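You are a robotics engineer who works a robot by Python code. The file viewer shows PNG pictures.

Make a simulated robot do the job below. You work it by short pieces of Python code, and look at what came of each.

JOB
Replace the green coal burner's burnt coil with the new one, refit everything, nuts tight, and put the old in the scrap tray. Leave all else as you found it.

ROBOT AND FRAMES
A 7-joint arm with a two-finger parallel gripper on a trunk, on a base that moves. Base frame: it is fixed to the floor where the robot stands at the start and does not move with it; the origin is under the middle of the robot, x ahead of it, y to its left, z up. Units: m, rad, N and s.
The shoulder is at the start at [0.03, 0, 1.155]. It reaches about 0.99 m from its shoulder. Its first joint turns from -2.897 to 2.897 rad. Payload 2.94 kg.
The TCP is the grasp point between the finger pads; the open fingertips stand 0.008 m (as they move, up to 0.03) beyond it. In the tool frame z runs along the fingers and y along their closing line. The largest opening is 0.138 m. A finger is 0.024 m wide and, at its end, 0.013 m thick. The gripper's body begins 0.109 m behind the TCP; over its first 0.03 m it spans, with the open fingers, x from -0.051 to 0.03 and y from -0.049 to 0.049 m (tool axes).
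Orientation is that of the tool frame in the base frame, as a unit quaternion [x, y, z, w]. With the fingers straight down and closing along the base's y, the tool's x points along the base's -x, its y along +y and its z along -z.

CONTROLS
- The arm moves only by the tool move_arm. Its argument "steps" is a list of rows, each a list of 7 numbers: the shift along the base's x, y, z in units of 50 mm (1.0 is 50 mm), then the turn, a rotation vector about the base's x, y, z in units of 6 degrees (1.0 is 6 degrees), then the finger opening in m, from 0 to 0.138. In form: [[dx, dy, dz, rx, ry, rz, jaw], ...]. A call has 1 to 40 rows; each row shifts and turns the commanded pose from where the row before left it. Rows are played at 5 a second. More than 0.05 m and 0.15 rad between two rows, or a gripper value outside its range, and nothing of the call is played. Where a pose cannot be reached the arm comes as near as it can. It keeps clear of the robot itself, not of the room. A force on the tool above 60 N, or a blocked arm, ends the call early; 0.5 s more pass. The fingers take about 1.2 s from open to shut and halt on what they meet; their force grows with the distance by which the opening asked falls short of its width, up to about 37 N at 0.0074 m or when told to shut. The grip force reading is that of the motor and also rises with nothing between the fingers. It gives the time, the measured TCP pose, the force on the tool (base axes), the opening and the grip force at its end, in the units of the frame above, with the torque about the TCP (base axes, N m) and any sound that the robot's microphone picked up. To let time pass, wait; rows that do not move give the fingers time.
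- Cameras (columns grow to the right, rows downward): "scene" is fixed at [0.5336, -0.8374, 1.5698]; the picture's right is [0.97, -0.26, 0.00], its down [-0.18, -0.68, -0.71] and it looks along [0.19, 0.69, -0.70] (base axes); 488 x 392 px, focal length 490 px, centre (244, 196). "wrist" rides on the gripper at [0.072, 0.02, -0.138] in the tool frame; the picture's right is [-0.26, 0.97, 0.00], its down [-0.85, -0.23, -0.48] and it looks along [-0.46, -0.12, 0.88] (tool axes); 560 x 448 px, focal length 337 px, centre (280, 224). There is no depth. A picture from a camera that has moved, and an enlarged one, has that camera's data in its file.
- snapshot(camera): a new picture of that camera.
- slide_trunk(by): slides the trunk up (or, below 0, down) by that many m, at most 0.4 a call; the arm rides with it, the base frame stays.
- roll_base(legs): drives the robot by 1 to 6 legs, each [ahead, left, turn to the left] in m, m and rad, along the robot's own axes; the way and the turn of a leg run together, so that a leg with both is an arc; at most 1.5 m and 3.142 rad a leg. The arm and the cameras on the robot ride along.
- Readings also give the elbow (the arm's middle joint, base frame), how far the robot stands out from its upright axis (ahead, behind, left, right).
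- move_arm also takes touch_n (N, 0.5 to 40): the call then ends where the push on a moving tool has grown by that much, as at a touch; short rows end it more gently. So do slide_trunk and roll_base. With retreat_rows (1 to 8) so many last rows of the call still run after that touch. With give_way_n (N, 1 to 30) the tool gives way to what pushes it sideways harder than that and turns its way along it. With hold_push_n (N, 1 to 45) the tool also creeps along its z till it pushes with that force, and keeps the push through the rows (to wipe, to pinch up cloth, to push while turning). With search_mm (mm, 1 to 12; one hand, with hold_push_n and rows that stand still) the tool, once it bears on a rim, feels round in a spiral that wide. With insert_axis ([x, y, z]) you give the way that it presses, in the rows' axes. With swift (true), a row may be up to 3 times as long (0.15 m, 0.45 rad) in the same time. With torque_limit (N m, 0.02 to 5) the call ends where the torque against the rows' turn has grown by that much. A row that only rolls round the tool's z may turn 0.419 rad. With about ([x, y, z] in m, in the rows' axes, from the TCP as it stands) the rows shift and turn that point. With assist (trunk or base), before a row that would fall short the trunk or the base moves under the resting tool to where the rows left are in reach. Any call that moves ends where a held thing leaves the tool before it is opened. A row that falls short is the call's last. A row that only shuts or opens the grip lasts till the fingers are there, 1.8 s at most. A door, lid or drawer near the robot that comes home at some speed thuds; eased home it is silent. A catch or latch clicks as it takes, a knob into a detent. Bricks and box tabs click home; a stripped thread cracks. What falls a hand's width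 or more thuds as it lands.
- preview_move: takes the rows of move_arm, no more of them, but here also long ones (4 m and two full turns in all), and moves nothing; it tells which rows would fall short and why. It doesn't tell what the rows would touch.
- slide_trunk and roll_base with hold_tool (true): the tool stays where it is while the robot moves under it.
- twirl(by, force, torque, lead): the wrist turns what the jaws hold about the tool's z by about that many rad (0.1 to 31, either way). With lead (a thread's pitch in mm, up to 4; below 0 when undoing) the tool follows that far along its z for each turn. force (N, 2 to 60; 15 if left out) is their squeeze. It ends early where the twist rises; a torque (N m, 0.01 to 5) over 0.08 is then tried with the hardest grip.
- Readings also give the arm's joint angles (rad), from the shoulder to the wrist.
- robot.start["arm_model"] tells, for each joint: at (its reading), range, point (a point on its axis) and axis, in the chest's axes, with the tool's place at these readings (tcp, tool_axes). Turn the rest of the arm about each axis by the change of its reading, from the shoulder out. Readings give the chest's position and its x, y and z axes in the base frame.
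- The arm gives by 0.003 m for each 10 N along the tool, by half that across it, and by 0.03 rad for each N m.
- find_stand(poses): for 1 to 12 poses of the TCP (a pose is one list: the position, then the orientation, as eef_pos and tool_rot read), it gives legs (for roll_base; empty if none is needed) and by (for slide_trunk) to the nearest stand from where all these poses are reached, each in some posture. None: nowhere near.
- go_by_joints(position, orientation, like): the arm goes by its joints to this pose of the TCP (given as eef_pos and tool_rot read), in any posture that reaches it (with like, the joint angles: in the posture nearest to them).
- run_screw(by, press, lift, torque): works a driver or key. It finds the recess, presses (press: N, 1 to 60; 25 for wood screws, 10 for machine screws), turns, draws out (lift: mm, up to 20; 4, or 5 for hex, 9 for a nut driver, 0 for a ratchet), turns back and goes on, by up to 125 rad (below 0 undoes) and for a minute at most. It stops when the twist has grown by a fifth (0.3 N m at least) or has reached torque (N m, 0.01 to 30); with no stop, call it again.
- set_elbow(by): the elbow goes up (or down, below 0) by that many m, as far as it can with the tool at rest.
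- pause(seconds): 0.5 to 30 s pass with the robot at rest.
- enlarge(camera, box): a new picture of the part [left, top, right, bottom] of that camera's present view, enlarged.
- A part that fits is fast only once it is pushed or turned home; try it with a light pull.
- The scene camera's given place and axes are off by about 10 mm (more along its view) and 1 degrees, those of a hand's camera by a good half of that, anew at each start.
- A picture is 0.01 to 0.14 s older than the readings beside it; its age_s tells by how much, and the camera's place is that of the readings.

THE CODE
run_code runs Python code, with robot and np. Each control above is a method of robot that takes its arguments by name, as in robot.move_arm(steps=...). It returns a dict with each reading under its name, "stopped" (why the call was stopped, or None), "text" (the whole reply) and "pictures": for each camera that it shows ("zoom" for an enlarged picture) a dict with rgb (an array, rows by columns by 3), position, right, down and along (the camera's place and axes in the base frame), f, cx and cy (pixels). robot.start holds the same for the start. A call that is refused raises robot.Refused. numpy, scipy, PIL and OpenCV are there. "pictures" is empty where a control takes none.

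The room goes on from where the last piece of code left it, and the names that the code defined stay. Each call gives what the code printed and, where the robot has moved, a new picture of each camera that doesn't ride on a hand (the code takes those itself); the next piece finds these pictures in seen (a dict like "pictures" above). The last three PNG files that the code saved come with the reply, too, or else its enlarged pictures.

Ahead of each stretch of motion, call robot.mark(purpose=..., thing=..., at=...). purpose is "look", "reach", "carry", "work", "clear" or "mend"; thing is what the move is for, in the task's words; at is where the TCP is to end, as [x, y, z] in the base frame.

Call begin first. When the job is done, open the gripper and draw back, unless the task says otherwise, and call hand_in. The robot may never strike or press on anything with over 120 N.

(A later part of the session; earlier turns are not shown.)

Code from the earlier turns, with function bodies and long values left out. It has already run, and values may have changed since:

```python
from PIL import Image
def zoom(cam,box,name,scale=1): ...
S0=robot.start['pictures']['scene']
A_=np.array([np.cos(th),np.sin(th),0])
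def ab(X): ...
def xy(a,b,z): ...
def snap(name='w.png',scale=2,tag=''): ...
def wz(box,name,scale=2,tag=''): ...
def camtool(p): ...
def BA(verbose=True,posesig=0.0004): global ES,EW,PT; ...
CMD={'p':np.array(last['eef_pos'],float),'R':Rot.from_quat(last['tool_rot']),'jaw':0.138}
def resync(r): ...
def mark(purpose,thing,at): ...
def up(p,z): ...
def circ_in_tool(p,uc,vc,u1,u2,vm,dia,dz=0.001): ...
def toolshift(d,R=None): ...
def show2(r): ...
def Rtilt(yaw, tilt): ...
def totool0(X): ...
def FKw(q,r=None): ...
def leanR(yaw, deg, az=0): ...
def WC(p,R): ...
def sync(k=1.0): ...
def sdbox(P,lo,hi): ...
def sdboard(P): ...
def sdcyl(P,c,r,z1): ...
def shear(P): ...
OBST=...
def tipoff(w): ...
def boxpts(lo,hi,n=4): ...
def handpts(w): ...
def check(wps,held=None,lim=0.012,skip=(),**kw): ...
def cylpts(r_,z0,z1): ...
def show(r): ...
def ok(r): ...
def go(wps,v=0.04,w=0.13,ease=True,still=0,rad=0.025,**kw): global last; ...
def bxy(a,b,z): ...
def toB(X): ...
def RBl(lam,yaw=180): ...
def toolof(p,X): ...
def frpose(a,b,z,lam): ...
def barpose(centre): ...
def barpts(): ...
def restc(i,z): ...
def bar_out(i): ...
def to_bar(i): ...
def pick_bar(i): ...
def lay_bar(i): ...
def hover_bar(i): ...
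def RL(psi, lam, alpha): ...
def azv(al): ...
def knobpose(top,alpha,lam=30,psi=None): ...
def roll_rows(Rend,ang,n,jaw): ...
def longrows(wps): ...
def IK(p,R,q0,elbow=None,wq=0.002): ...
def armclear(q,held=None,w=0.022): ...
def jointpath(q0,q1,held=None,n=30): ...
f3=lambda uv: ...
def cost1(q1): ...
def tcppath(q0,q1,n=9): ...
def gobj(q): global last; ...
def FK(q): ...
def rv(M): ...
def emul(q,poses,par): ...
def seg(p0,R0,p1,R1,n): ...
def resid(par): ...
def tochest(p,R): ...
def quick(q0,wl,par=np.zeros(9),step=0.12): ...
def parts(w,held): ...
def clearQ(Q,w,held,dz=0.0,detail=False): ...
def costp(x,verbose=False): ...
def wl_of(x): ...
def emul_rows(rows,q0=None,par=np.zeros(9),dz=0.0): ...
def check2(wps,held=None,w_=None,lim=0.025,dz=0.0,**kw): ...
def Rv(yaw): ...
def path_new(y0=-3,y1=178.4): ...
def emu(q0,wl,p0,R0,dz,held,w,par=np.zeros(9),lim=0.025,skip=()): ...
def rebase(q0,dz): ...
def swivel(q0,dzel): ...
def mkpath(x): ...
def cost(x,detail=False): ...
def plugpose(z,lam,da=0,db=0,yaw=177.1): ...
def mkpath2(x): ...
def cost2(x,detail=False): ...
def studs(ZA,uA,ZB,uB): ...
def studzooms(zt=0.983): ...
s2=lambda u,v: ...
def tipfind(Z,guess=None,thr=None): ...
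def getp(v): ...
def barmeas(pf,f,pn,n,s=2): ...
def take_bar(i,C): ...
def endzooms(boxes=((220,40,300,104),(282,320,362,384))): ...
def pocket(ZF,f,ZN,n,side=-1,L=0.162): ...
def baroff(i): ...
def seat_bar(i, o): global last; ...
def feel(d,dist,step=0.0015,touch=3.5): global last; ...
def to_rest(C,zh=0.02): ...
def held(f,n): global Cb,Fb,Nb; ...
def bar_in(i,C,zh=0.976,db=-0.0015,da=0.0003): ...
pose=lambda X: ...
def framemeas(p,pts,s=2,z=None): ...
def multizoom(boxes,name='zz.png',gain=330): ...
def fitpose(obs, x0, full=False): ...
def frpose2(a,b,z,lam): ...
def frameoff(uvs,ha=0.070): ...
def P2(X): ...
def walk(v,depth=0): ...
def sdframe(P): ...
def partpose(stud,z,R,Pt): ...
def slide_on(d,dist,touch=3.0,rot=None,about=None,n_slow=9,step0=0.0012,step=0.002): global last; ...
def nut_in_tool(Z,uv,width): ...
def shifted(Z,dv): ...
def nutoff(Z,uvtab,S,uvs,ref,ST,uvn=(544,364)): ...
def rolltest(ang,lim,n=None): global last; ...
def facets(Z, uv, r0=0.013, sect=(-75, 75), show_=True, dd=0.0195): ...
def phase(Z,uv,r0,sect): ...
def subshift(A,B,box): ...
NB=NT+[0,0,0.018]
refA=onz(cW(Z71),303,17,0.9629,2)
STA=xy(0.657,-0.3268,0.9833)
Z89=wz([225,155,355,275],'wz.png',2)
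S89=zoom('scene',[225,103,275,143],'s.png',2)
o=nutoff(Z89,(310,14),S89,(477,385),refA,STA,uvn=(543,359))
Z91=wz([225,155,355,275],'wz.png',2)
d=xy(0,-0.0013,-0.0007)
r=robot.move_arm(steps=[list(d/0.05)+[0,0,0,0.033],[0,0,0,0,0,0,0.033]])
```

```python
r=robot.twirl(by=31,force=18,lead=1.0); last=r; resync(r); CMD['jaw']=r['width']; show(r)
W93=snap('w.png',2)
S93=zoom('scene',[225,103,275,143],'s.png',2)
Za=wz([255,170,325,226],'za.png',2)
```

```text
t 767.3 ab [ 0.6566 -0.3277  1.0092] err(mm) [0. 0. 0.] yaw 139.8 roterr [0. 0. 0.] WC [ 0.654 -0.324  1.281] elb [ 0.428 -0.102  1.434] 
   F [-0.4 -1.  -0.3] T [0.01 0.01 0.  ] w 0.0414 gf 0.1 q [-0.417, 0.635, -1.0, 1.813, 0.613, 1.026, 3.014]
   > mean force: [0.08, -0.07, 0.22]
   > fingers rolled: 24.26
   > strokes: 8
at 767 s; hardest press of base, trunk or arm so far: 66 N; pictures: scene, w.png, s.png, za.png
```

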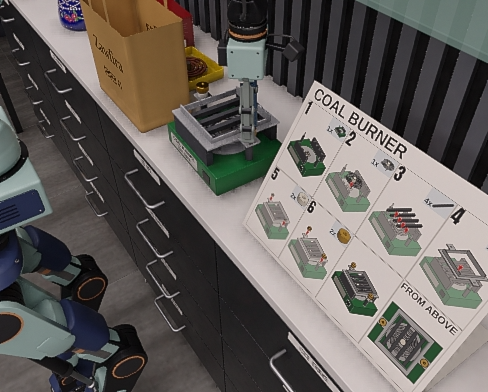

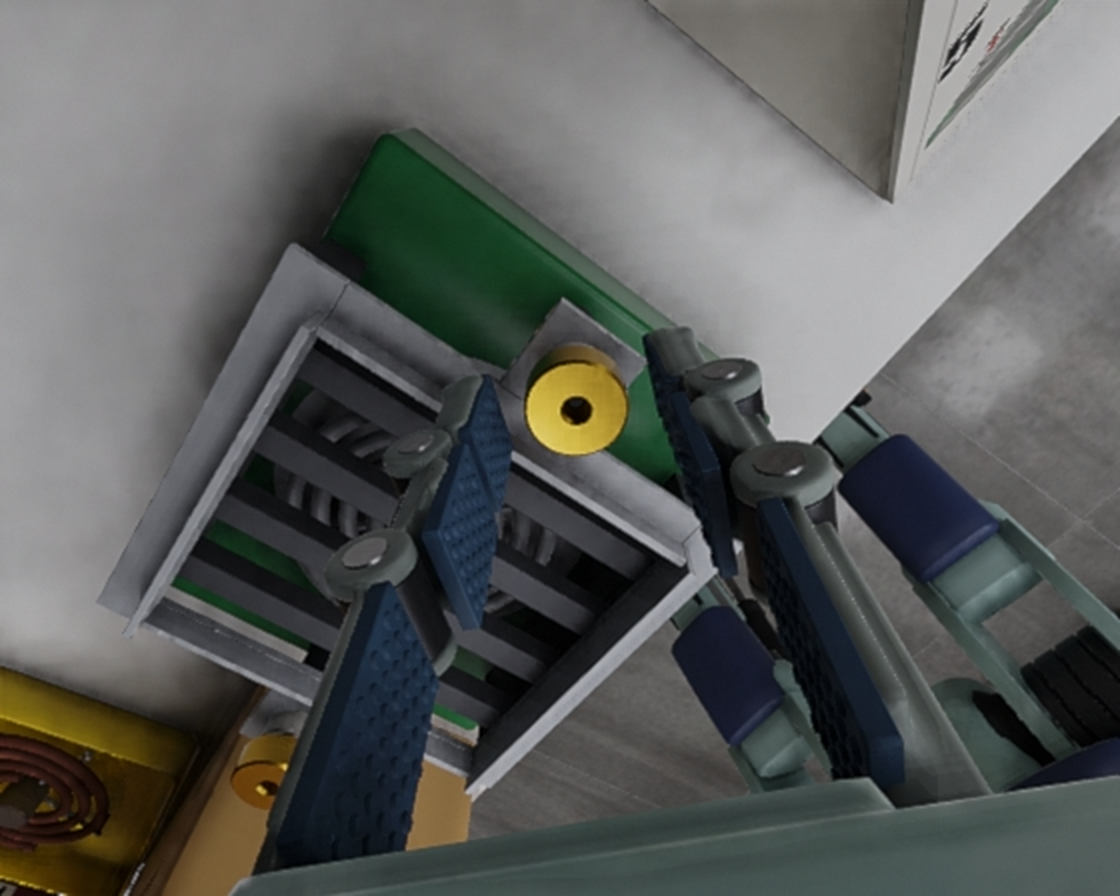

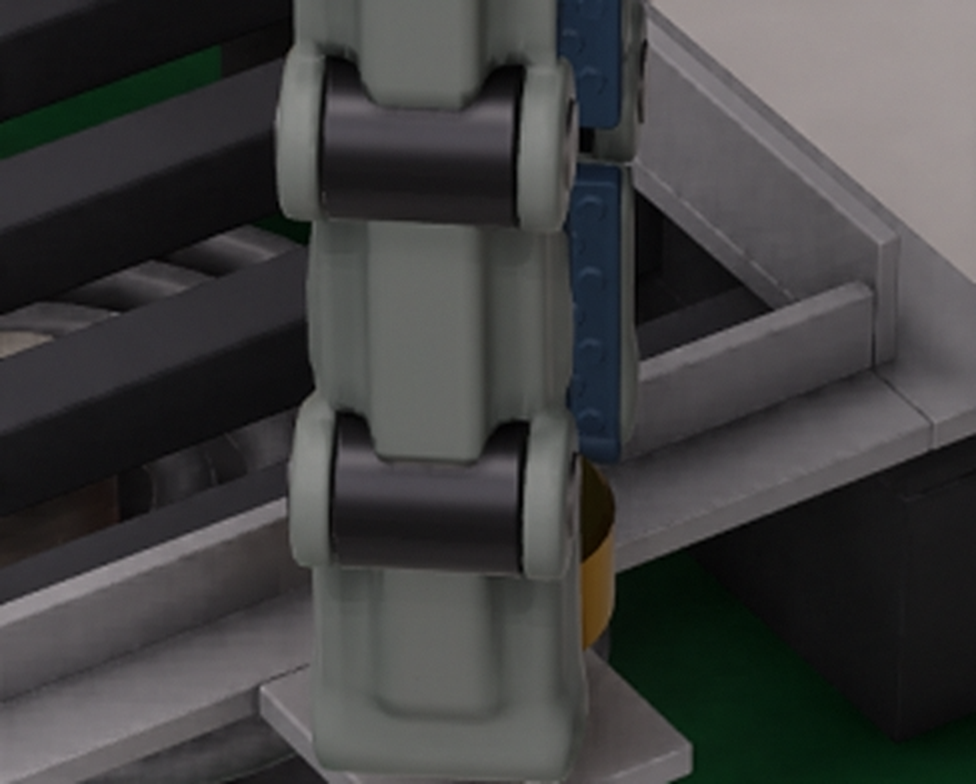

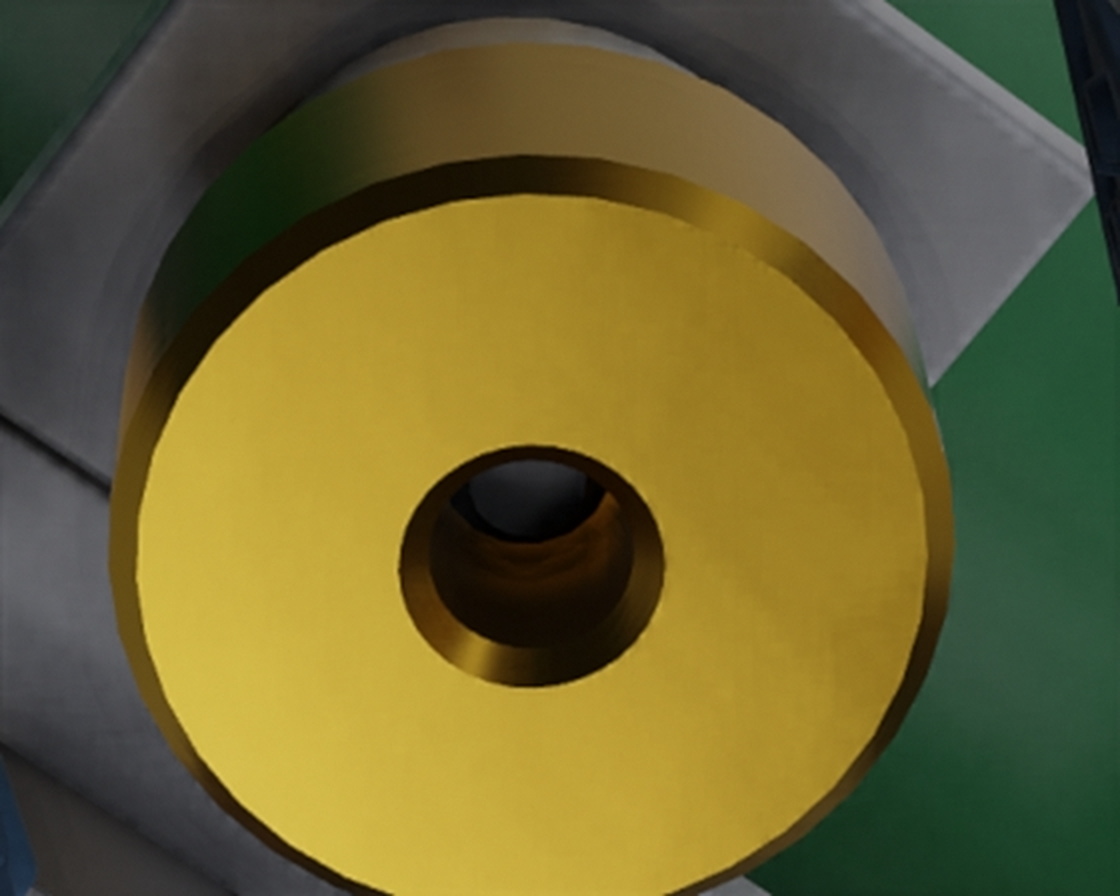

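```python
mark('work','nut on the right stud: tighten',up(PT['nutA'],1.009))
r=robot.twirl(by=8,force=18,torque=0.5,lead=1.0); last=r; resync(r); CMD['jaw']=r['width']; show(r)
W94=snap('w.png',2)
S94=zoom('scene',[225,103,275,143],'s.png',2)
Zb=wz([255,170,325,226],'zb.png',2)
```

```text
t 811.9 ab [ 0.6575 -0.3271  1.0105] err(mm) [0. 0. 0.] yaw -115.2 roterr [0. 0. 0.] WC [ 0.657 -0.322  1.282] elb [ 0.398 -0.164  1.462] 
   F [0.1 0.8 0.1] T [-0.03  0.   -0.01] w 0.0422 gf 0.1 q [-0.099, 0.473, -0.536, 1.813, 0.278, 0.923, 1.447]
   > mean force: [0.05, -0.13, -0.13]
   > fingers rolled: 7.295
   > strokes: 5
   > stopped: the twist at the wrist rose to the torque asked for
at 812 s; hardest press of base, trunk or arm so far: 66 N; pictures: scene, w.png, s.png, zb.png
```

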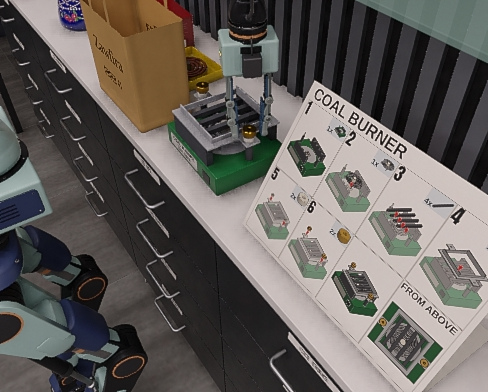

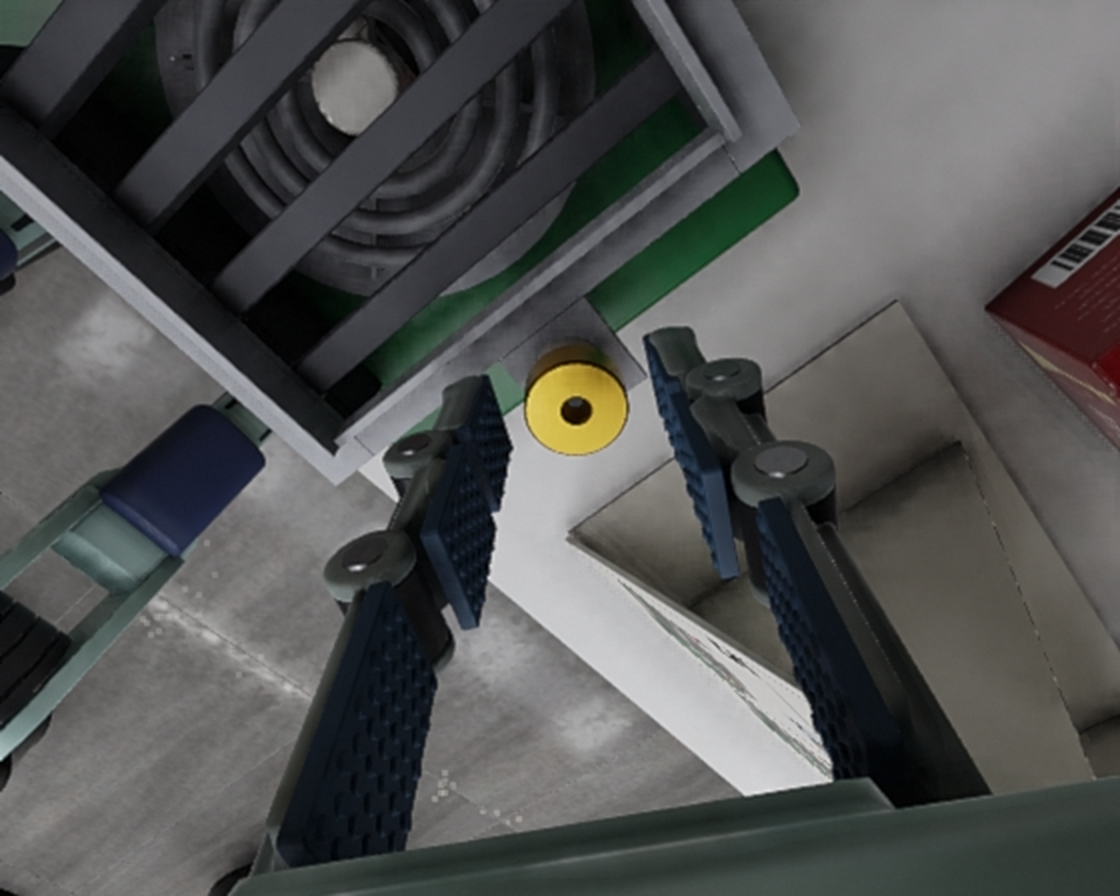

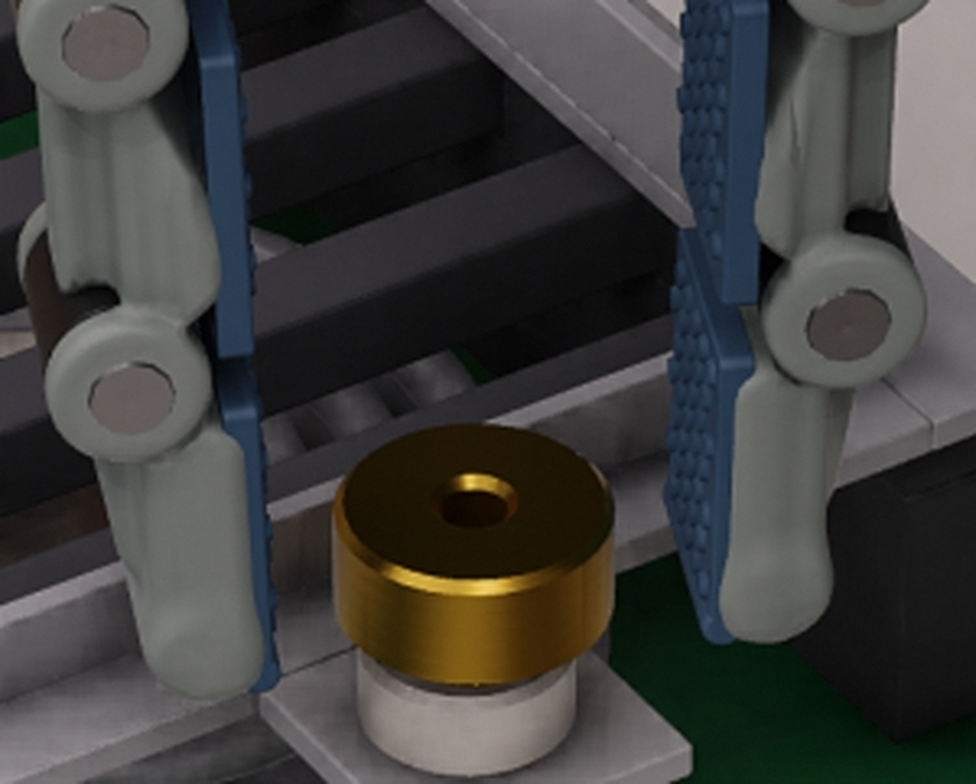

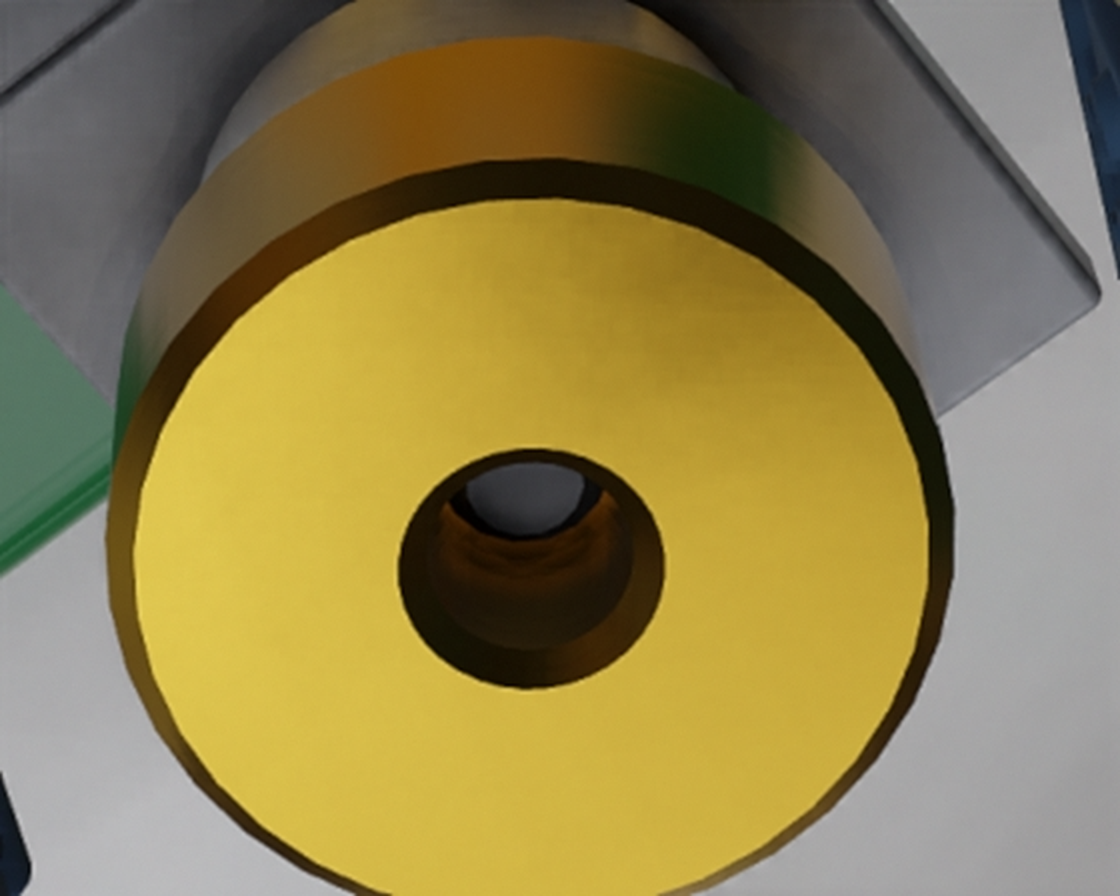

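```python
OBST['nutA']=lambda P:sdcyl(P,[0.657,-0.3275],0.014,0.991)
p0=CMD['p'].copy(); CMD['w']=0.042
wl=[(p0+[0,0,0.02]-0.001*A_,leanR(-115,1.5),0.044,0.01),(xy(0.62,-0.32,1.05),leanR(-100,3),0.06,0.03),(xy(0.49,-0.25,1.13),leanR(-15,0),0.10,0.04)]
rows=check2(wl,None,0.044,lim=0.03)
```

```text
17 rows q [-0.17 -0.21 -0.39  2.2  -0.09  1.14  0.08] elb [ 0.164 -0.187  1.518] minq2 -0.21 dq 0.05 {'fore-shelf': (8, 0), 'link7-shelf': (15, 0), 'WC-shelf': (8, 0), 'fore-vases': (26, 0), 'WC-vases': (26, 0), 'finger-studA': (18, 0), 'finger-frame': (8, 0), 'finger-spA': (16, 0), 'finger-nutA': (8, 0)}
17 rows q [-0.21 -0.22 -0.42  2.2  -0.1   1.14  0.09] elb [ 0.164 -0.19   1.518] minq2 -0.22 dq 0.05 {'fore-shelf': (8, 0), 'link7-shelf': (15, 0), 'WC-shelf': (8, 0), 'fore-vases': (26, 0), 'WC-vases': (26, 0), 'finger-studA': (18, 0), 'finger-frame': (8, 0), 'finger-spA': (16, 0), 'finger-nutA': (8, 0)}
would fall short: row 15, 16, 17 (row 15: the arm would meet the robot's body; short by 0.014 m and 0.122 rad; another posture of the arm reaches the last pose; with assist the robot looks for a place from which the rows are in reach)
at 812 s; hardest press of base, trunk or arm so far: 66 N; pictures: scene
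```

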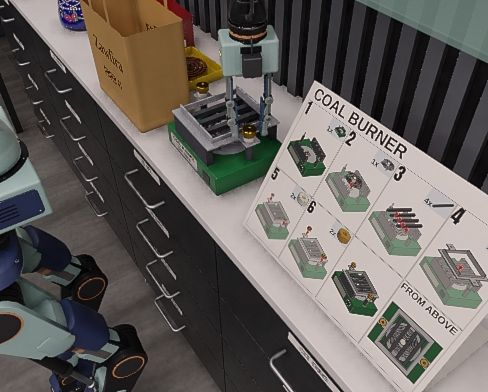

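```python
for end in ((xy(0.55,-0.27,1.13),leanR(-40,3)),(xy(0.56,-0.29,1.13),leanR(-70,3))):
    wl=[(p0+[0,0,0.02]-0.001*A_,leanR(-115,1.5),0.044,0.01),(xy(0.62,-0.32,1.055),leanR(-100,3),0.06,0.03),end+(0.10,0.035)]
    rows=check2(wl,None,0.044,lim=0.05)
```

```text
13 rows q [-0.14 -0.06 -0.41  2.07 -0.01  1.08  0.42] elb [ 0.218 -0.18   1.521] minq2 -0.06 dq 0.05 {'fore-shelf': (8, 0), 'link7-shelf': (15, 0), 'WC-shelf': (8, 0), 'fore-vases': (26, 0), 'link7-vases': (34, 0), 'WC-vases': (26, 0), 'finger-fwall': (40, 0), 'finger-bwall': (44, 0), 'knuckle-studA': (46, 0), 'finger-studA': (18, 0), 'knuckle-frame': (41, 0), 'finger-frame': (9, 0), 'finger-spA': (16, 0), 'knuckle-nutA': (37, 0), 'finger-nutA': (8, 0)}
13 rows q [-0.18 -0.06 -0.45  2.07 -0.01  1.08  0.42] elb [ 0.217 -0.18   1.521] minq2 -0.06 dq 0.05 {'fore-shelf': (8, 0), 'link7-shelf': (15, 0), 'WC-shelf': (8, 0), 'fore-vases': (26, 0), 'link7-vases': (34, 0), 'WC-vases': (26, 0), 'finger-fwall': (40, 0), 'finger-bwall': (44, 0), 'knuckle-studA': (46, 0), 'finger-studA': (18, 0), 'knuckle-frame': (41, 0), 'finger-frame': (9, 0), 'finger-spA': (16, 0), 'knuckle-nutA': (37, 0), 'finger-nutA': (8, 0)}
every row is in reach
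9 rows q [-0.14 -0.02 -0.47  2.03  0.01  1.08  0.87] elb [ 0.234 -0.179  1.52 ] minq2 -0.02 dq 0.05 {'fore-shelf': (8, 0), 'link7-shelf': (15, 0), 'WC-shelf': (8, 0), 'fore-vases': (26, 0), 'link7-vases': (34, 0), 'WC-vases': (26, 0), 'finger-fwall': (40, 0), 'finger-bwall': (44, 0), 'knuckle-studA': (46, 0), 'finger-studA': (18, 0), 'knuckle-frame': (41, 0), 'finger-frame': (9, 0), 'finger-spA': (17, 0), 'knuckle-nutA': (37, 0), 'finger-nutA': (8, 0)}
9 rows q [-0.17 -0.02 -0.51  2.03  0.01  1.08  0.87] elb [ 0.234 -0.179  1.52 ] minq2 -0.02 dq 0.05 {'fore-shelf': (8, 0), 'link7-shelf': (15, 0), 'WC-shelf': (8, 0), 'fore-vases': (26, 0), 'link7-vases': (34, 0), 'WC-vases': (26, 0), 'finger-fwall': (40, 0), 'finger-bwall': (44, 0), 'knuckle-studA': (46, 0), 'finger-studA': (18, 0), 'knuckle-frame': (41, 0), 'finger-frame': (9, 0), 'finger-spA': (17, 0), 'knuckle-nutA': (37, 0), 'finger-nutA': (8, 0)}
every row is in reach
at 812 s; hardest press of base, trunk or arm so far: 66 N; pictures: scene
```

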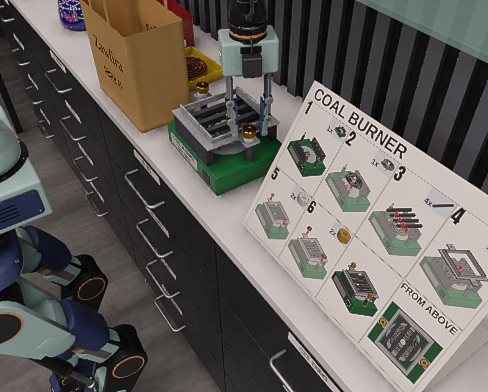

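```python
end=(xy(0.55,-0.27,1.14),leanR(-40,3))
wl=[(p0+[0,0,0.006]-0.001*A_,leanR(-115,2.2),0.044,0.006),(p0+[0,0,0.022]-0.002*A_,leanR(-115,3.2),0.046,0.012),(xy(0.62,-0.32,1.058),leanR(-100,3.5),0.06,0.03),end+(0.10,0.035)]
rows=check2(wl,None,0.044,lim=0.015)
mark('clear','nut on the right stud, tight',end[0])
r=go(wl,still=2)
W95=snap('w.png',2)
S95=zoom('scene',[160,60,300,200],'s.png',2)
im=np.hstack([S0['rgb'] if S0['rgb'].shape[0]==392 else robot.start['pictures']['scene']['rgb'],robot.snapshot(camera='scene')['pictures']['scene']['rgb']]); Image.fromarray(im).save('cmp.png')
```

```text
14 rows q [-0.14 -0.07 -0.42  2.05 -0.02  1.11  0.42] elb [ 0.214 -0.18   1.521] minq2 -0.07 dq 0.05 {'fore-shelf': (11, 0), 'WC-shelf': (11, 0), 'finger-frame': (7, 0), 'finger-spA': (15, 0), 'finger-nutA': (7, 0)}
14 rows q [-0.18 -0.07 -0.46  2.05 -0.02  1.11  0.43] elb [ 0.214 -0.181  1.521] minq2 -0.07 dq 0.05 {'fore-shelf': (11, 0), 'WC-shelf': (11, 0), 'finger-frame': (7, 0), 'finger-spA': (15, 0), 'finger-nutA': (7, 0)}
every row is in reach
t 815.3 ab [ 0.5499 -0.271   1.1389] err(mm) [-0.1 -1.  -1.1] yaw -39.9 roterr [0.005 0.003 0.002] WC [ 0.536 -0.272  1.411] elb [ 0.212 -0.18   1.516] 
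   F [-0.2 -0.2  0.7] T [ 0.01 -0.01  0.02] w 0.0998 gf 0.0 q [-0.133, -0.073, -0.41, 2.044, -0.01, 1.119, 0.417]
   > mean force: [-0.44, -0.1, 0.03]
at 815 s; hardest press of base, trunk or arm so far: 66 N; pictures: scene, w.png, s.png, cmp.png
```

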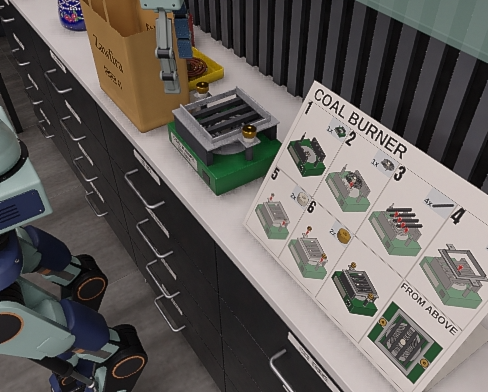

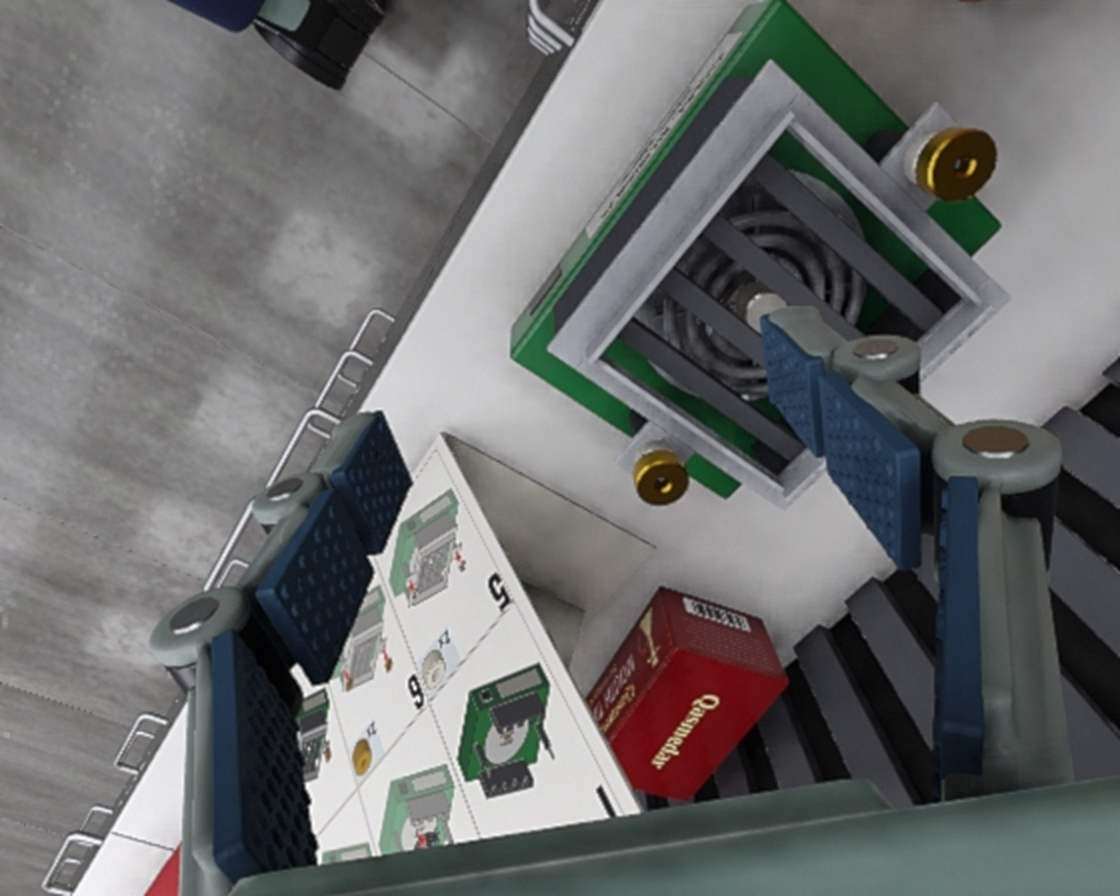

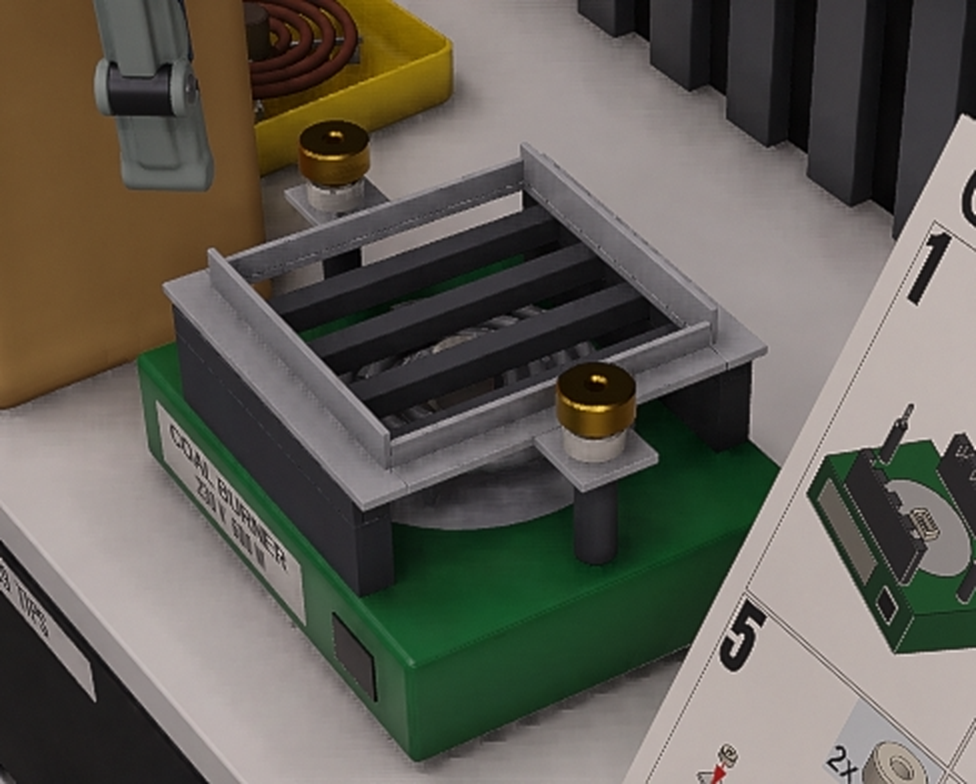

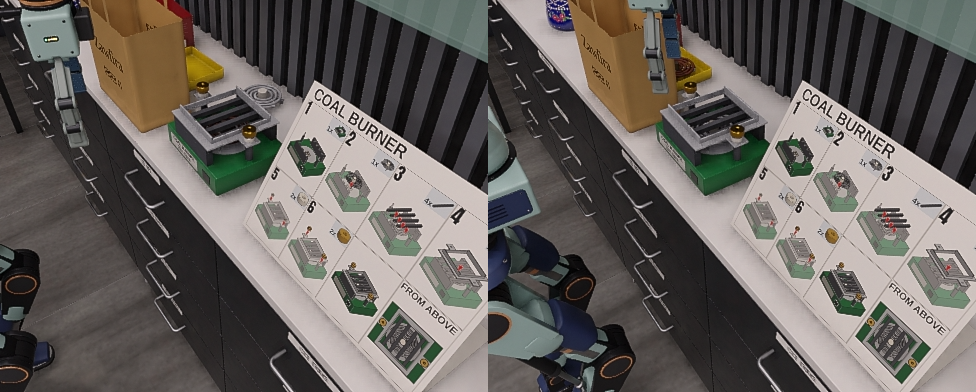

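```python
A0=robot.start['pictures']['scene']; B0=robot.snapshot(camera='scene')['pictures']['scene']
for nm,box in (('right nut',(241,123,258,141)),('left nut',(194,80,211,94)),('burner',(165,140,260,195)),('bag',(100,40,150,125)),('tray',(214,62,226,82)),('board',(290,100,470,330))):
    try: print(nm,subshift(A0,B0,box),'px (1 px is about 2 mm)')
    except Exception as e: print(nm,'failed',e)
print(last['text'][-250:])
```

```text
right nut [0.08 0.  ] px (1 px is about 2 mm)
left nut [-0.17  0.03] px (1 px is about 2 mm)
burner [0.03 0.02] px (1 px is about 2 mm)
bag [-0.06 -0.09] px (1 px is about 2 mm)
tray [-0.3  -0.13] px (1 px is about 2 mm)
board [-0. -0.] px (1 px is about 2 mm)
 -0.0981, 0.333]
stands out: [0.424, 0.283, 0.283, 0.283]
chest position: [0.2236, -0.0988, 1.1552]
chest axes: [[0.9454, 0.326, 0.0003], [-0.326, 0.9454, -0.0001], [-0.0003, 0.0, 1.0]]
hardest press of base, trunk or arm so far: 66 N
stops so far: 1
at 815 s; hardest press of base, trunk or arm so far: 66 N; pictures: none, as the robot has not moved
```

Request:
hand_in()

```text
Handed in.
```

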